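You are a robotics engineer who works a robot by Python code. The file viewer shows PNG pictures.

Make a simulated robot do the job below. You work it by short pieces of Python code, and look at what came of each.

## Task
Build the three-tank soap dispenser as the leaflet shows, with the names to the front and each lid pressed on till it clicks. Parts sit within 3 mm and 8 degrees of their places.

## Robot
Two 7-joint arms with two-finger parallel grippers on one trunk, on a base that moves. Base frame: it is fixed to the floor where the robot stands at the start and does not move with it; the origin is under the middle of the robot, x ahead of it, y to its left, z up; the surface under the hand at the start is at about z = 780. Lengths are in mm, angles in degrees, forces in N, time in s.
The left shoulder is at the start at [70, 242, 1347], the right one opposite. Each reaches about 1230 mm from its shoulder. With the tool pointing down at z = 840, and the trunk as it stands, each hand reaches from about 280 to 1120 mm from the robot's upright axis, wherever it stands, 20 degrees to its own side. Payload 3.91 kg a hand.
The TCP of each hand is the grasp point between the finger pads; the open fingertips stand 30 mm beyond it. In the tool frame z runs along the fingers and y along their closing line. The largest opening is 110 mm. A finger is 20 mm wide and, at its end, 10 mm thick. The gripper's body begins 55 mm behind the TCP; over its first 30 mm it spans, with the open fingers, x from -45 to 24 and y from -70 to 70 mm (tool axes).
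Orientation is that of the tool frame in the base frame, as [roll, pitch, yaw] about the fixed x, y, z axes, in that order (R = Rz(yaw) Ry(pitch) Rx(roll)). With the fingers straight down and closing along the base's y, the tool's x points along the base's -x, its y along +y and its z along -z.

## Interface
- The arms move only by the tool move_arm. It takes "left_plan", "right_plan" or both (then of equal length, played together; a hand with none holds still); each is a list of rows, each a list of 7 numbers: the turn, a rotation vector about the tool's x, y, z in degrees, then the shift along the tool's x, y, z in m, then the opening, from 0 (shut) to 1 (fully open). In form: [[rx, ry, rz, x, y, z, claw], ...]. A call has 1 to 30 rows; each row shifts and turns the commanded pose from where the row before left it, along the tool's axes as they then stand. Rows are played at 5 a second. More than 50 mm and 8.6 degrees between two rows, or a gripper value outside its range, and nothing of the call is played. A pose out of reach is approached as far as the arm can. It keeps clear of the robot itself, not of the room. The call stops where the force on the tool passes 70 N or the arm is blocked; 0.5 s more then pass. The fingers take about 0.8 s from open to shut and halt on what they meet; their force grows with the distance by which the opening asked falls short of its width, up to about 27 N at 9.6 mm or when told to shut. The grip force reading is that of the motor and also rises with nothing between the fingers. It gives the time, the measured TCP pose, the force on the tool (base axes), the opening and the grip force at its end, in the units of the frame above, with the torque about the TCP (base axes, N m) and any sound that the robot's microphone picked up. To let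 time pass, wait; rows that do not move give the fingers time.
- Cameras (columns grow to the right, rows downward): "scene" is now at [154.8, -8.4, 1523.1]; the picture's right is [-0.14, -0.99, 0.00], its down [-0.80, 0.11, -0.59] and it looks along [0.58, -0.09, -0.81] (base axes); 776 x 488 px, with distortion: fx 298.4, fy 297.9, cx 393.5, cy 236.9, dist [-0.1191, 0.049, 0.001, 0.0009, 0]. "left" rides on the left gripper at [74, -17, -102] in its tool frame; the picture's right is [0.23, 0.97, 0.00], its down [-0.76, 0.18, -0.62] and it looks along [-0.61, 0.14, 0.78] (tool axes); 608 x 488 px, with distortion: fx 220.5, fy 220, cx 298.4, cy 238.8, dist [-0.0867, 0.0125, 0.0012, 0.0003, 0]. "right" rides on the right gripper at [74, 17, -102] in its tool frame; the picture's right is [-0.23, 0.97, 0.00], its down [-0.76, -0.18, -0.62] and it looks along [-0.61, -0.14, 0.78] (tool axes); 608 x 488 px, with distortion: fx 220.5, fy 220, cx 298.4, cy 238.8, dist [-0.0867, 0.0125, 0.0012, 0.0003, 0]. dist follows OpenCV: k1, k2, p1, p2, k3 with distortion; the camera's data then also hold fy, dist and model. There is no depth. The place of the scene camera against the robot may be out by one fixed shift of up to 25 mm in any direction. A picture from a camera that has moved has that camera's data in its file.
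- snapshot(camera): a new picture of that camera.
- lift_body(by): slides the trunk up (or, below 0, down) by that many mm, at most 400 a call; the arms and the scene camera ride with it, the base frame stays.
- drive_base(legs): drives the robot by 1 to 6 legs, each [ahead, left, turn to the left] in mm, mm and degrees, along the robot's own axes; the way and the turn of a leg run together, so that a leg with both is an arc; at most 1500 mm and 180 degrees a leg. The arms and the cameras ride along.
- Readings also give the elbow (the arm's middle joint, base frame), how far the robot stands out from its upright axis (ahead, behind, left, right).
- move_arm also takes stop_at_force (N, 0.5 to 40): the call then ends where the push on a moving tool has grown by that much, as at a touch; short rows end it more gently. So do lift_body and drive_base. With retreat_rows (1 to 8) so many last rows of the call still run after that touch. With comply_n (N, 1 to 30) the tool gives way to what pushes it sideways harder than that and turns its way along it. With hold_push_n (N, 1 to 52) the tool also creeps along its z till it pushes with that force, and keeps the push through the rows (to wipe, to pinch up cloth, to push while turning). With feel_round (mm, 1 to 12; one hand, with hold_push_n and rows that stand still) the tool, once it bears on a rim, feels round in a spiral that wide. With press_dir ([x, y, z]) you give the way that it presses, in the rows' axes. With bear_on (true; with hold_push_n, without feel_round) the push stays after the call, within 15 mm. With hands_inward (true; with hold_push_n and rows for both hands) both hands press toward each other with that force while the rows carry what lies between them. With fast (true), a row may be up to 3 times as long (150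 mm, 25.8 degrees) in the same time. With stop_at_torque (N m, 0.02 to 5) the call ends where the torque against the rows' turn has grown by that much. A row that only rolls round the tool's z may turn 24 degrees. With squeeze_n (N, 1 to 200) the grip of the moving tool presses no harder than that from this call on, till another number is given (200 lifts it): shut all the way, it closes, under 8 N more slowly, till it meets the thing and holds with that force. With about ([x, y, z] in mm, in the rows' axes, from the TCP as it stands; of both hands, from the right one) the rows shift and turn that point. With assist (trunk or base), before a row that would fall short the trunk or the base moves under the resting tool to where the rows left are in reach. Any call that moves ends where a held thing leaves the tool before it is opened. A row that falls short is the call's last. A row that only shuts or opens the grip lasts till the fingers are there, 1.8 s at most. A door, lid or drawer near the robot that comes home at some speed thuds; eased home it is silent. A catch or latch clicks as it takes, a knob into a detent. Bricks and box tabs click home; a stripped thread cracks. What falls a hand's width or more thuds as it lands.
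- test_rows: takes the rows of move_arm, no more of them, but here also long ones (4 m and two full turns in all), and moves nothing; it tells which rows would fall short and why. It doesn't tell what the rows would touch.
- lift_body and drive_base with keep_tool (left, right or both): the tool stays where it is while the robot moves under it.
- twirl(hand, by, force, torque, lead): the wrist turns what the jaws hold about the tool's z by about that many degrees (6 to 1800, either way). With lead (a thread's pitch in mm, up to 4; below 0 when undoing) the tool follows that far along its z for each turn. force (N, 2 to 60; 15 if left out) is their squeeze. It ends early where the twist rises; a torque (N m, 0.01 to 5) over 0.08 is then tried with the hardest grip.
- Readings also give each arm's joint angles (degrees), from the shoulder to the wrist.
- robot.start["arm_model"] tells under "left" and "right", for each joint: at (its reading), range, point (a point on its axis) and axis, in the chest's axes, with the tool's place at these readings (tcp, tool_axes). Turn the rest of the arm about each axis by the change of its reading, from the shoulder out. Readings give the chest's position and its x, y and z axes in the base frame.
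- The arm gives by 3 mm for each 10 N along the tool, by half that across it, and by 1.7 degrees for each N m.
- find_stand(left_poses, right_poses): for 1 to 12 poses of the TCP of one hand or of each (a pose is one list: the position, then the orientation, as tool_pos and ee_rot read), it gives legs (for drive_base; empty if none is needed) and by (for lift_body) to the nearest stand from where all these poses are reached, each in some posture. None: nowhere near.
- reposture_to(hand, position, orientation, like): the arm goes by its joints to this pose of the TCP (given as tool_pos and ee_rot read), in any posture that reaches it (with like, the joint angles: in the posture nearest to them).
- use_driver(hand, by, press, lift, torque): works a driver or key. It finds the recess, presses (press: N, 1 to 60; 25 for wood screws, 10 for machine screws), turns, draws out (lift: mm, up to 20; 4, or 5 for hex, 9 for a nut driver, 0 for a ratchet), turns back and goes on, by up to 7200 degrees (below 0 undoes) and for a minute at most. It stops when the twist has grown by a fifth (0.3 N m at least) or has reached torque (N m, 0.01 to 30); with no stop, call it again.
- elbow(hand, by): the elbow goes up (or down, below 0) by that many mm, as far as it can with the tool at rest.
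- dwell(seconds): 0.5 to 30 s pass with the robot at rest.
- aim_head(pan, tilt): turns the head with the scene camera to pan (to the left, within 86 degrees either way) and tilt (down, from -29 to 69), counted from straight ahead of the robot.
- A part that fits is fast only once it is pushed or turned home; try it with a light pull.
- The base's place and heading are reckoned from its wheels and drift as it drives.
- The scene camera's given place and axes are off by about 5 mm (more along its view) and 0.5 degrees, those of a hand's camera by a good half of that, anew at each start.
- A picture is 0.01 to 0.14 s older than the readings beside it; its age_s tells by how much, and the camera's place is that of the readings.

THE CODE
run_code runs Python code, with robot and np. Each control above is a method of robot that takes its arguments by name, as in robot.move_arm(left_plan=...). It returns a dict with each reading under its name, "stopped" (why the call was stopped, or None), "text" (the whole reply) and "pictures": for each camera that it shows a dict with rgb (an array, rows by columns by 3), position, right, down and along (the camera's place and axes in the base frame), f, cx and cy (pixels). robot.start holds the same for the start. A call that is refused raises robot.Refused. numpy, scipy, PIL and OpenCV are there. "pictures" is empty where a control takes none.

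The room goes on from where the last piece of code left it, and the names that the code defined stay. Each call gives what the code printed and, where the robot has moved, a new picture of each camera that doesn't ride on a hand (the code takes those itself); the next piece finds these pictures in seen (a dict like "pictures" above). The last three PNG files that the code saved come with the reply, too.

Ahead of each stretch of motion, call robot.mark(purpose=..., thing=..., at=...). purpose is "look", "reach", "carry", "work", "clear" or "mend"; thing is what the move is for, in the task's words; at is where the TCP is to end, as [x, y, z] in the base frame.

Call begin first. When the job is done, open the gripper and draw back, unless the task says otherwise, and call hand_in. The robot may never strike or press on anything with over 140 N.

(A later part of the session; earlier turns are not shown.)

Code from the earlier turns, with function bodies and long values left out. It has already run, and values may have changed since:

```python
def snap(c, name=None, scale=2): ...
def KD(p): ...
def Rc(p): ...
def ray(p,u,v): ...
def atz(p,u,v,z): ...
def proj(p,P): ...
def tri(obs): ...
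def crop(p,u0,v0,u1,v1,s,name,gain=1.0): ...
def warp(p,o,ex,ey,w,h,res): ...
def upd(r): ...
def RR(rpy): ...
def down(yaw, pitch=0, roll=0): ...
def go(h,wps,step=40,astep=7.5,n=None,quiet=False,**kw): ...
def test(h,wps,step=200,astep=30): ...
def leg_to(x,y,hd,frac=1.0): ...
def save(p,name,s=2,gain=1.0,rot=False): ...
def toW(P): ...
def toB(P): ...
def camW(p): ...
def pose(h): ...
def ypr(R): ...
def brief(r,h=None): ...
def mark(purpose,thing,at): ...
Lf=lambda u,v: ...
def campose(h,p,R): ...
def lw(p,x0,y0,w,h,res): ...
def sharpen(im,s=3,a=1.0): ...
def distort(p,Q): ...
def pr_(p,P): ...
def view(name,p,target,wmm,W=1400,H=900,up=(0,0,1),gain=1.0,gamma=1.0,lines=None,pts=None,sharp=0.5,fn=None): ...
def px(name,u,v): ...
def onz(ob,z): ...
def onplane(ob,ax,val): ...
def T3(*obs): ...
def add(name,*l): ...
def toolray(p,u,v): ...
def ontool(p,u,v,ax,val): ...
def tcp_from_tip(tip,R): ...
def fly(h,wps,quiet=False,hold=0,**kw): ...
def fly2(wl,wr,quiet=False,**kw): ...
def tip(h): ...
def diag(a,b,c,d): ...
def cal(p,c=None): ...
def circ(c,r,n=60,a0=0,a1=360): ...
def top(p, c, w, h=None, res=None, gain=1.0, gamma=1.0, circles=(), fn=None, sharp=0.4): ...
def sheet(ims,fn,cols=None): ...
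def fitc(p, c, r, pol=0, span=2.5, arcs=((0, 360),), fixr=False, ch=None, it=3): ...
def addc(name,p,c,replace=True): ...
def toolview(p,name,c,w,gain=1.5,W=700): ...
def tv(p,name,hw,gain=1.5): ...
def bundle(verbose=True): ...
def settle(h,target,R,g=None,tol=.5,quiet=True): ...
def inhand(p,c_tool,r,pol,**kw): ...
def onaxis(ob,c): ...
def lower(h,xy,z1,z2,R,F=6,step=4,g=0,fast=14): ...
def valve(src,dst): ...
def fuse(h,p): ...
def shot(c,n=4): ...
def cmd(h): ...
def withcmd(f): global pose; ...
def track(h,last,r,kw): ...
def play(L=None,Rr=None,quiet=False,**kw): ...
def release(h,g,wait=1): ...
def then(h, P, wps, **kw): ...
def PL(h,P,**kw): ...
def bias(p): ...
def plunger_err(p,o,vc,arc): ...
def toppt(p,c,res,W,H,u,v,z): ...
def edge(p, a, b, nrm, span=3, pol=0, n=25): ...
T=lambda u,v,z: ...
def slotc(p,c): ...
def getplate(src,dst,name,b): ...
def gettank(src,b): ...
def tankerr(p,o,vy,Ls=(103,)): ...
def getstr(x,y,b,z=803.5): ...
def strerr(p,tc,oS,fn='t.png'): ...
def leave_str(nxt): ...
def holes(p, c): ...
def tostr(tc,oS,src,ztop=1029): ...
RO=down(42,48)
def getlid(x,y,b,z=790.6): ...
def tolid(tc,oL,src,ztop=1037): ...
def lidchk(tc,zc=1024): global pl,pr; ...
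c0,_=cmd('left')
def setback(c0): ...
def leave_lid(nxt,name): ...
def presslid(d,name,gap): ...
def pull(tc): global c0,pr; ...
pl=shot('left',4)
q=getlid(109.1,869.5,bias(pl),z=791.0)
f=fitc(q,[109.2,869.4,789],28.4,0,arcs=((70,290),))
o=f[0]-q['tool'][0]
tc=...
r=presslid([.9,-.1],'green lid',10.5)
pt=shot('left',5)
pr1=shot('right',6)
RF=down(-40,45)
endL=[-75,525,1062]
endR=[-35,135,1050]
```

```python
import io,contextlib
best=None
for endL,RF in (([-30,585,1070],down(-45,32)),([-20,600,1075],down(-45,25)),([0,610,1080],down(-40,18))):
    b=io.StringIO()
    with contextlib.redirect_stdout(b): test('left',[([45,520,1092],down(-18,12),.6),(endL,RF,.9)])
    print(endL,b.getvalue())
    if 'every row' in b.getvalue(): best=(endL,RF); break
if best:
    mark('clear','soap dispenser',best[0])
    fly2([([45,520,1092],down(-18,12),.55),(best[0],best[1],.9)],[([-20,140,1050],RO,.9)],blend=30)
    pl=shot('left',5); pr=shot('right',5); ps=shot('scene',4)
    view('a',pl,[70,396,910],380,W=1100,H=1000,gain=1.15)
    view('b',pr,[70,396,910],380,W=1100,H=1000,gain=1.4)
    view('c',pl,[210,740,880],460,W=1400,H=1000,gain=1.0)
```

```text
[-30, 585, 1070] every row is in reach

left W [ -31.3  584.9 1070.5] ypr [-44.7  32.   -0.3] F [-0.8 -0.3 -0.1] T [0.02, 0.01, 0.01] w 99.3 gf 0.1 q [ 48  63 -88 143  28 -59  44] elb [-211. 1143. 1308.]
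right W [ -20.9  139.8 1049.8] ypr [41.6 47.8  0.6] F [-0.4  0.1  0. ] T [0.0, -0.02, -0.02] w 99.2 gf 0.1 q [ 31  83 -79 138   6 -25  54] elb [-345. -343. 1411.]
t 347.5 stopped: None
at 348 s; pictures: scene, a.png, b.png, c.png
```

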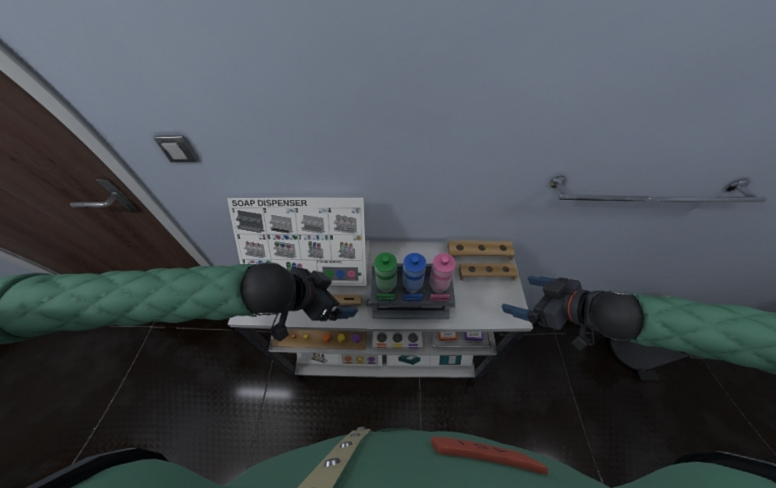

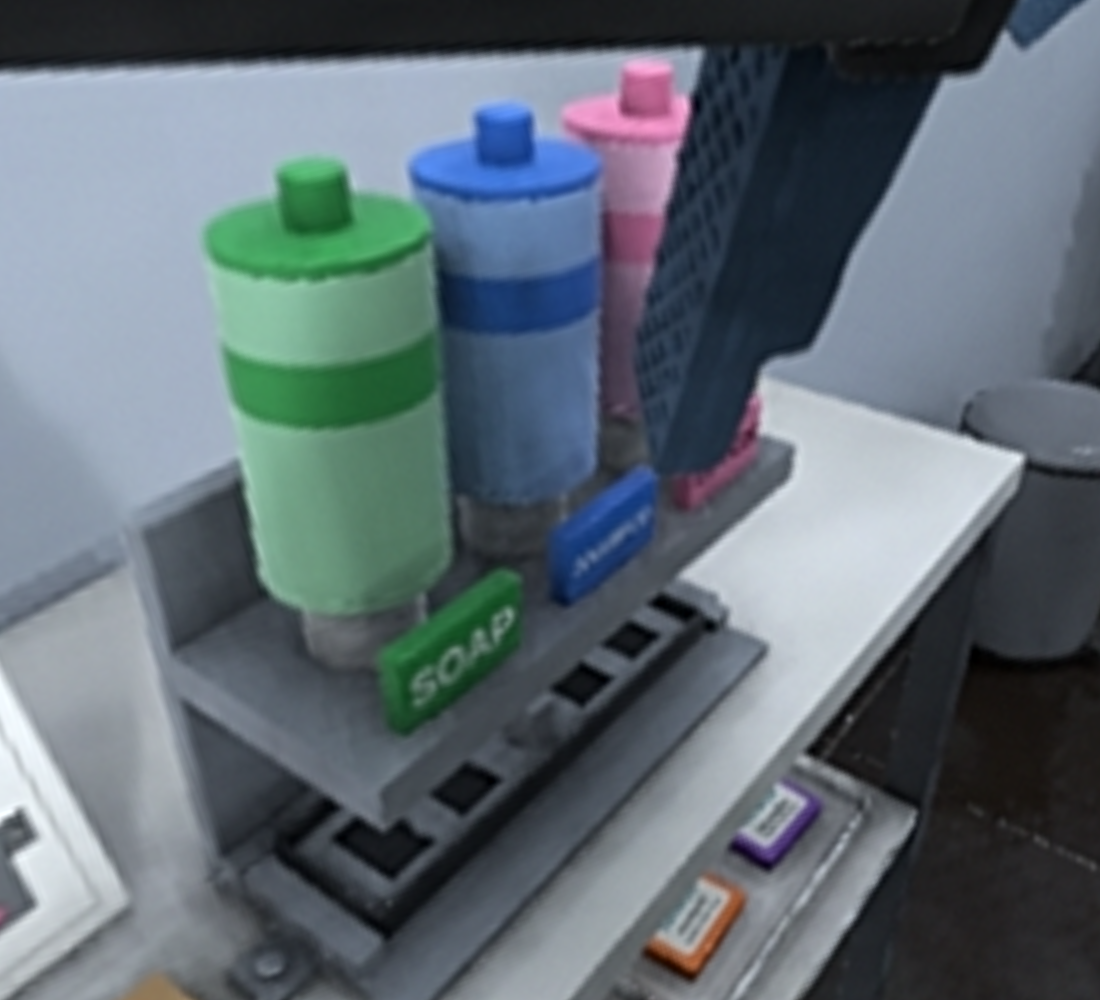

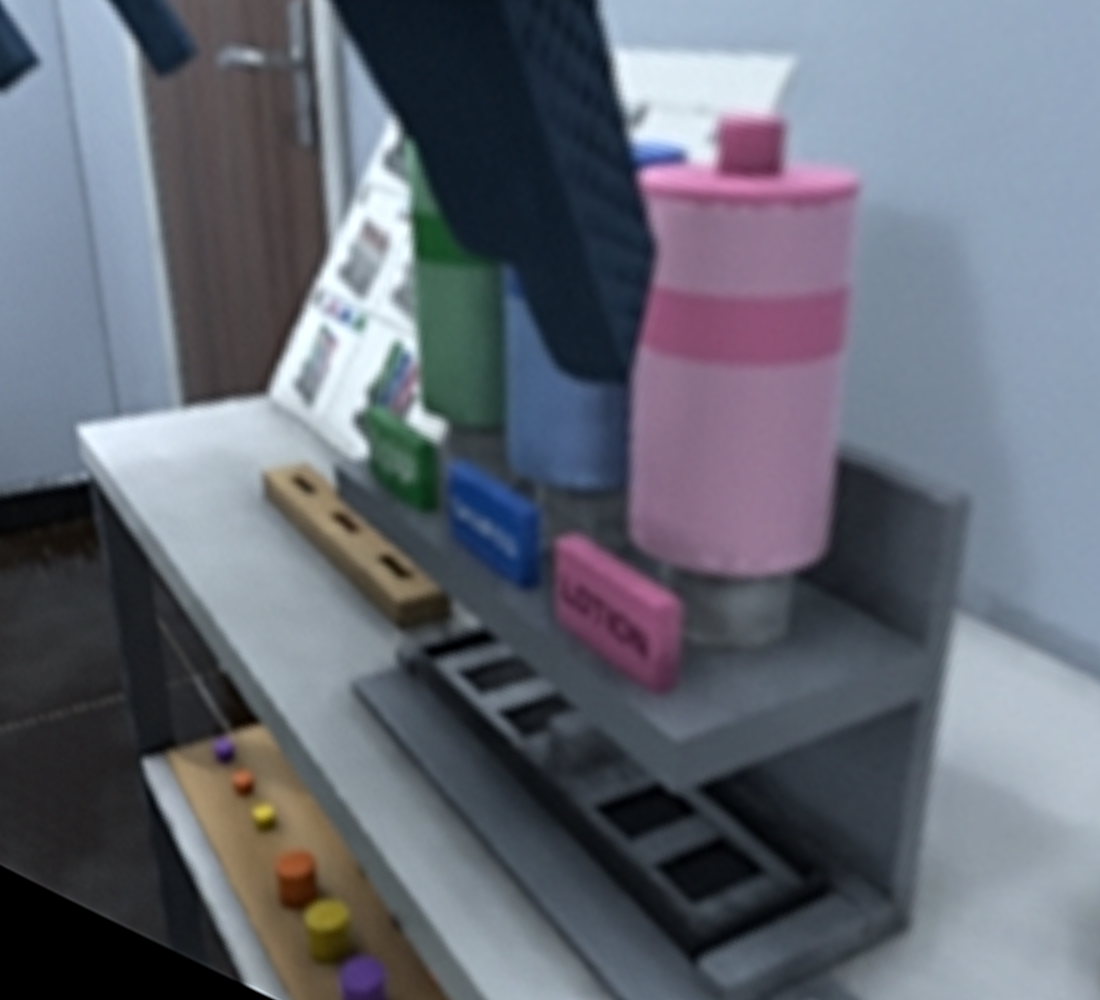

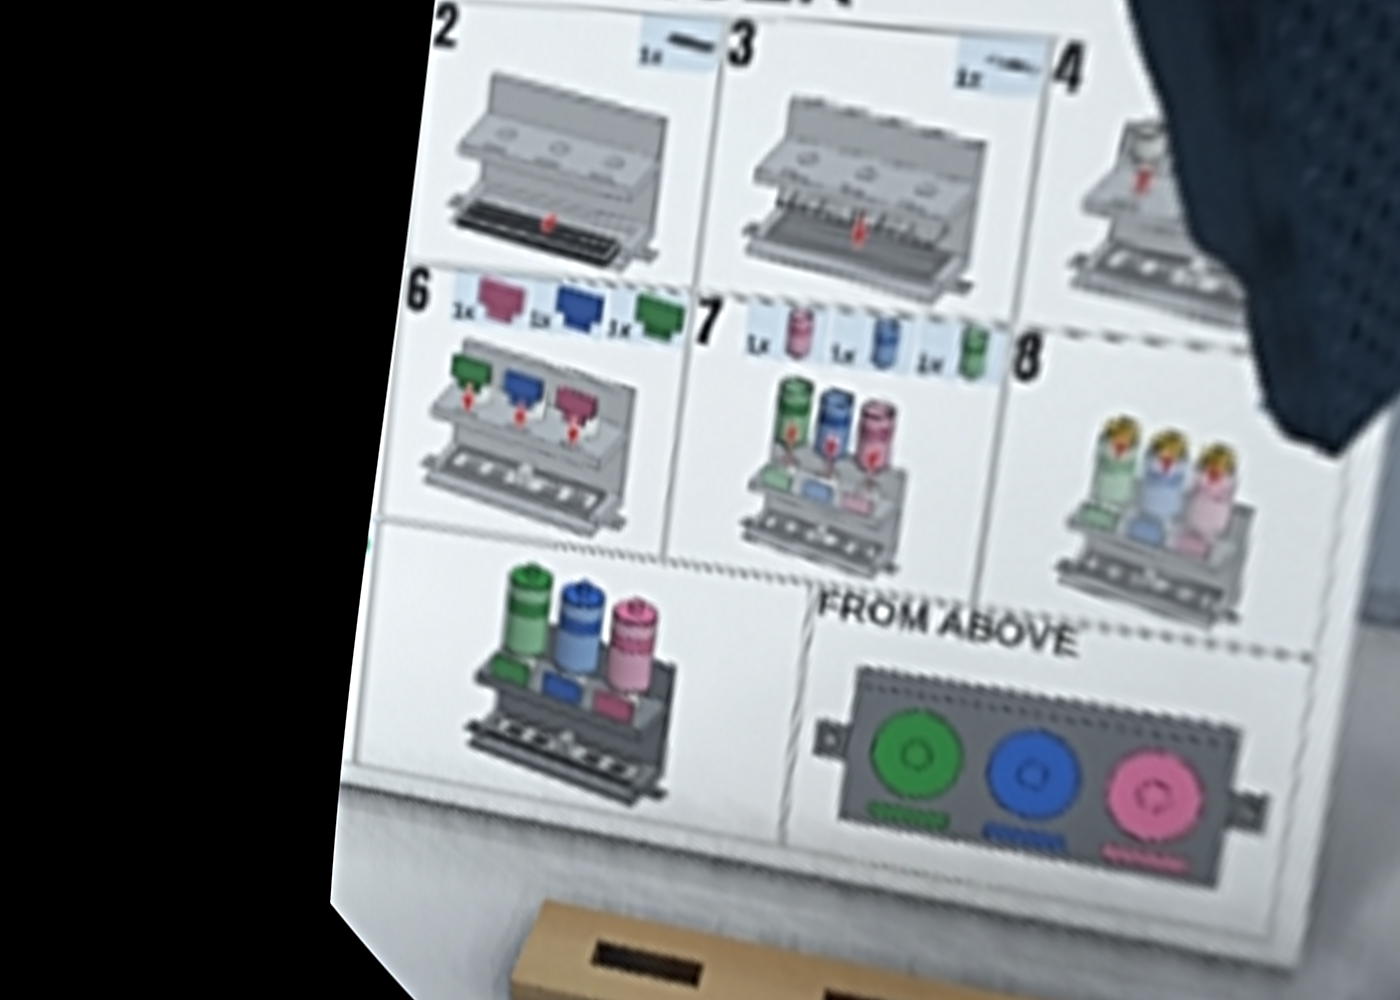

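```python
for yy in (471,396,321): print(fitc(pt,[86,yy,1025],28.4,0,span=3,arcs=((0,360),) if yy<450 else ((100,260),(345,360),(0,25))))
view('a',pr,[100,300,795],130,W=1100,H=800,gain=2.2,gamma=.8)
view('b',pl,[100,490,795],130,W=1100,H=800,gain=1.6,gamma=.8)
view('c',ps,[120,480,800],1150,W=1500,H=800,gain=1.4)
```

```text
(array([  86.6,  470.3, 1025. ]), 28.9, 0.12, 51)
(array([  86.2,  397. , 1025. ]), 28.92, 0.2, 89)
(array([  86.6,  322.1, 1025. ]), 28.62, 0.1, 90)
at 348 s; pictures: a.png, b.png, c.png
```

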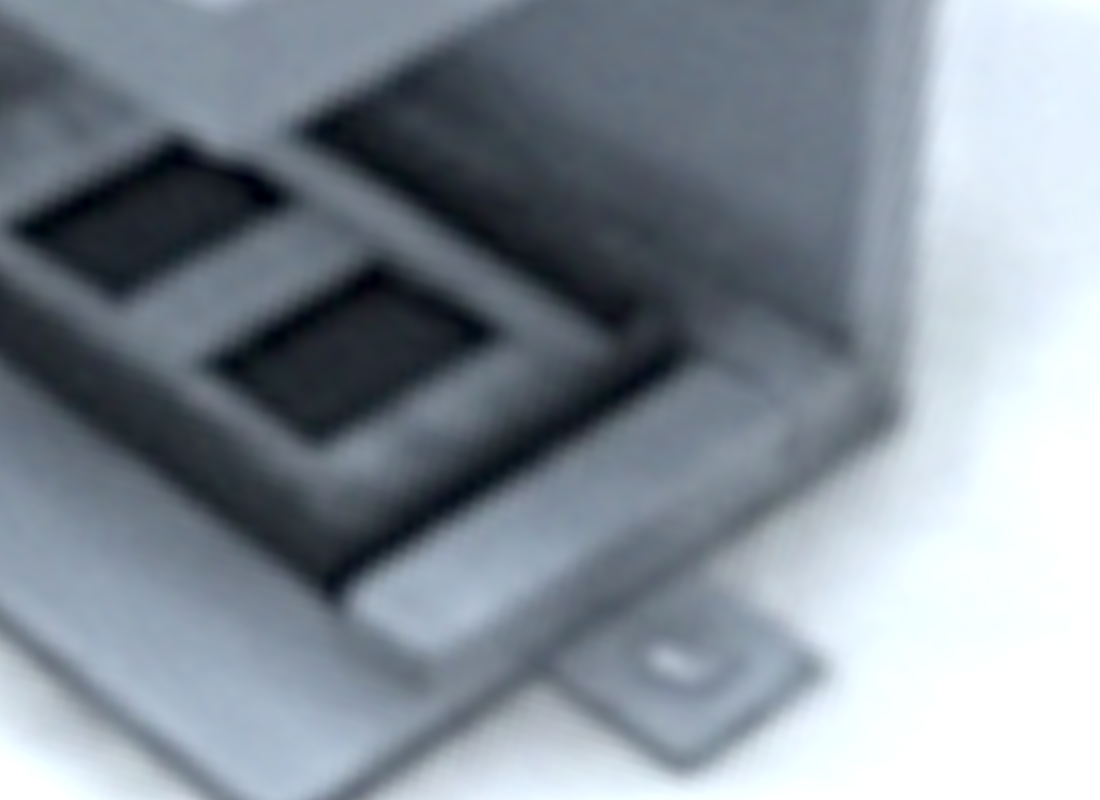

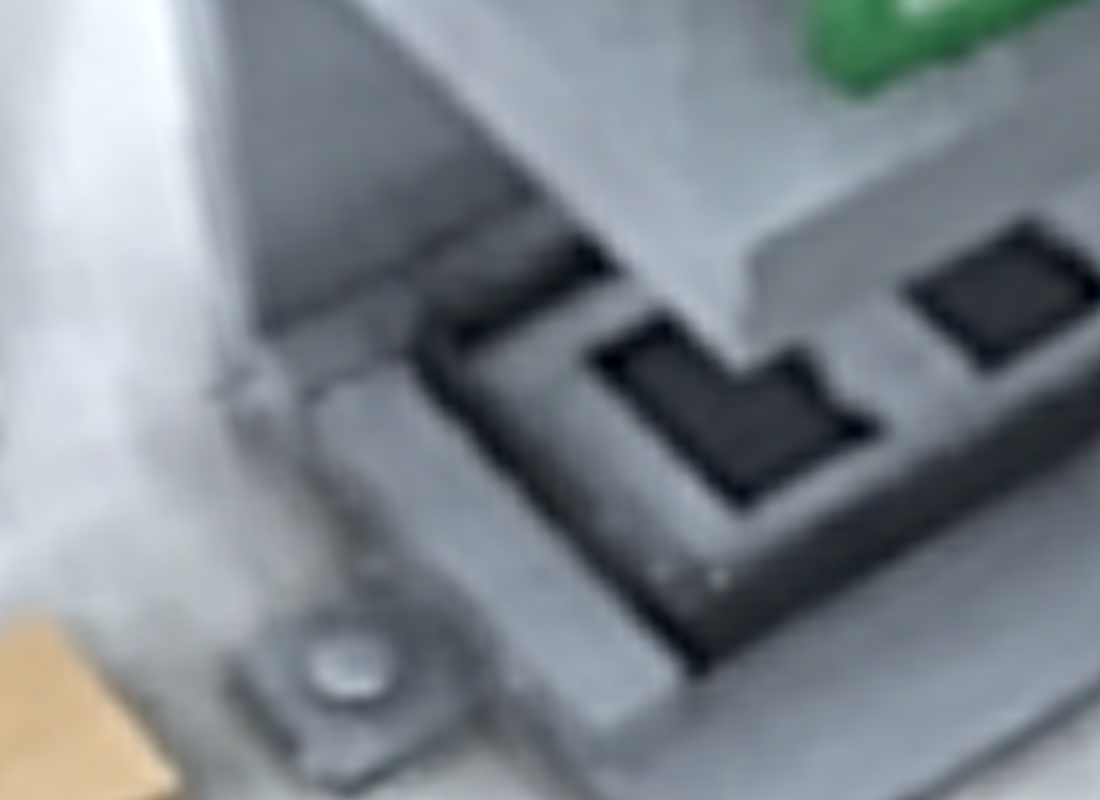

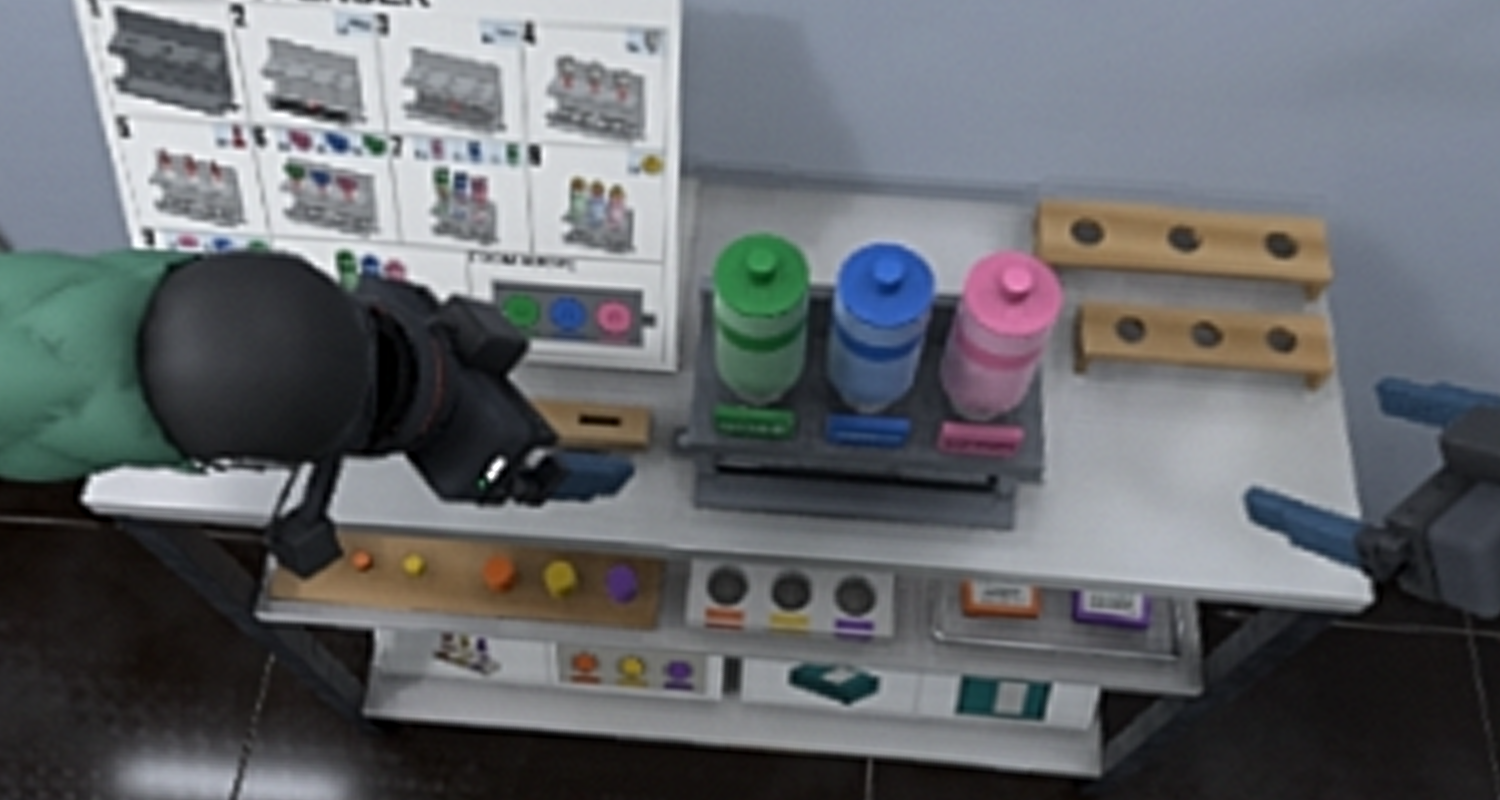

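Request:
hand_in()

```text
Handed in.
```

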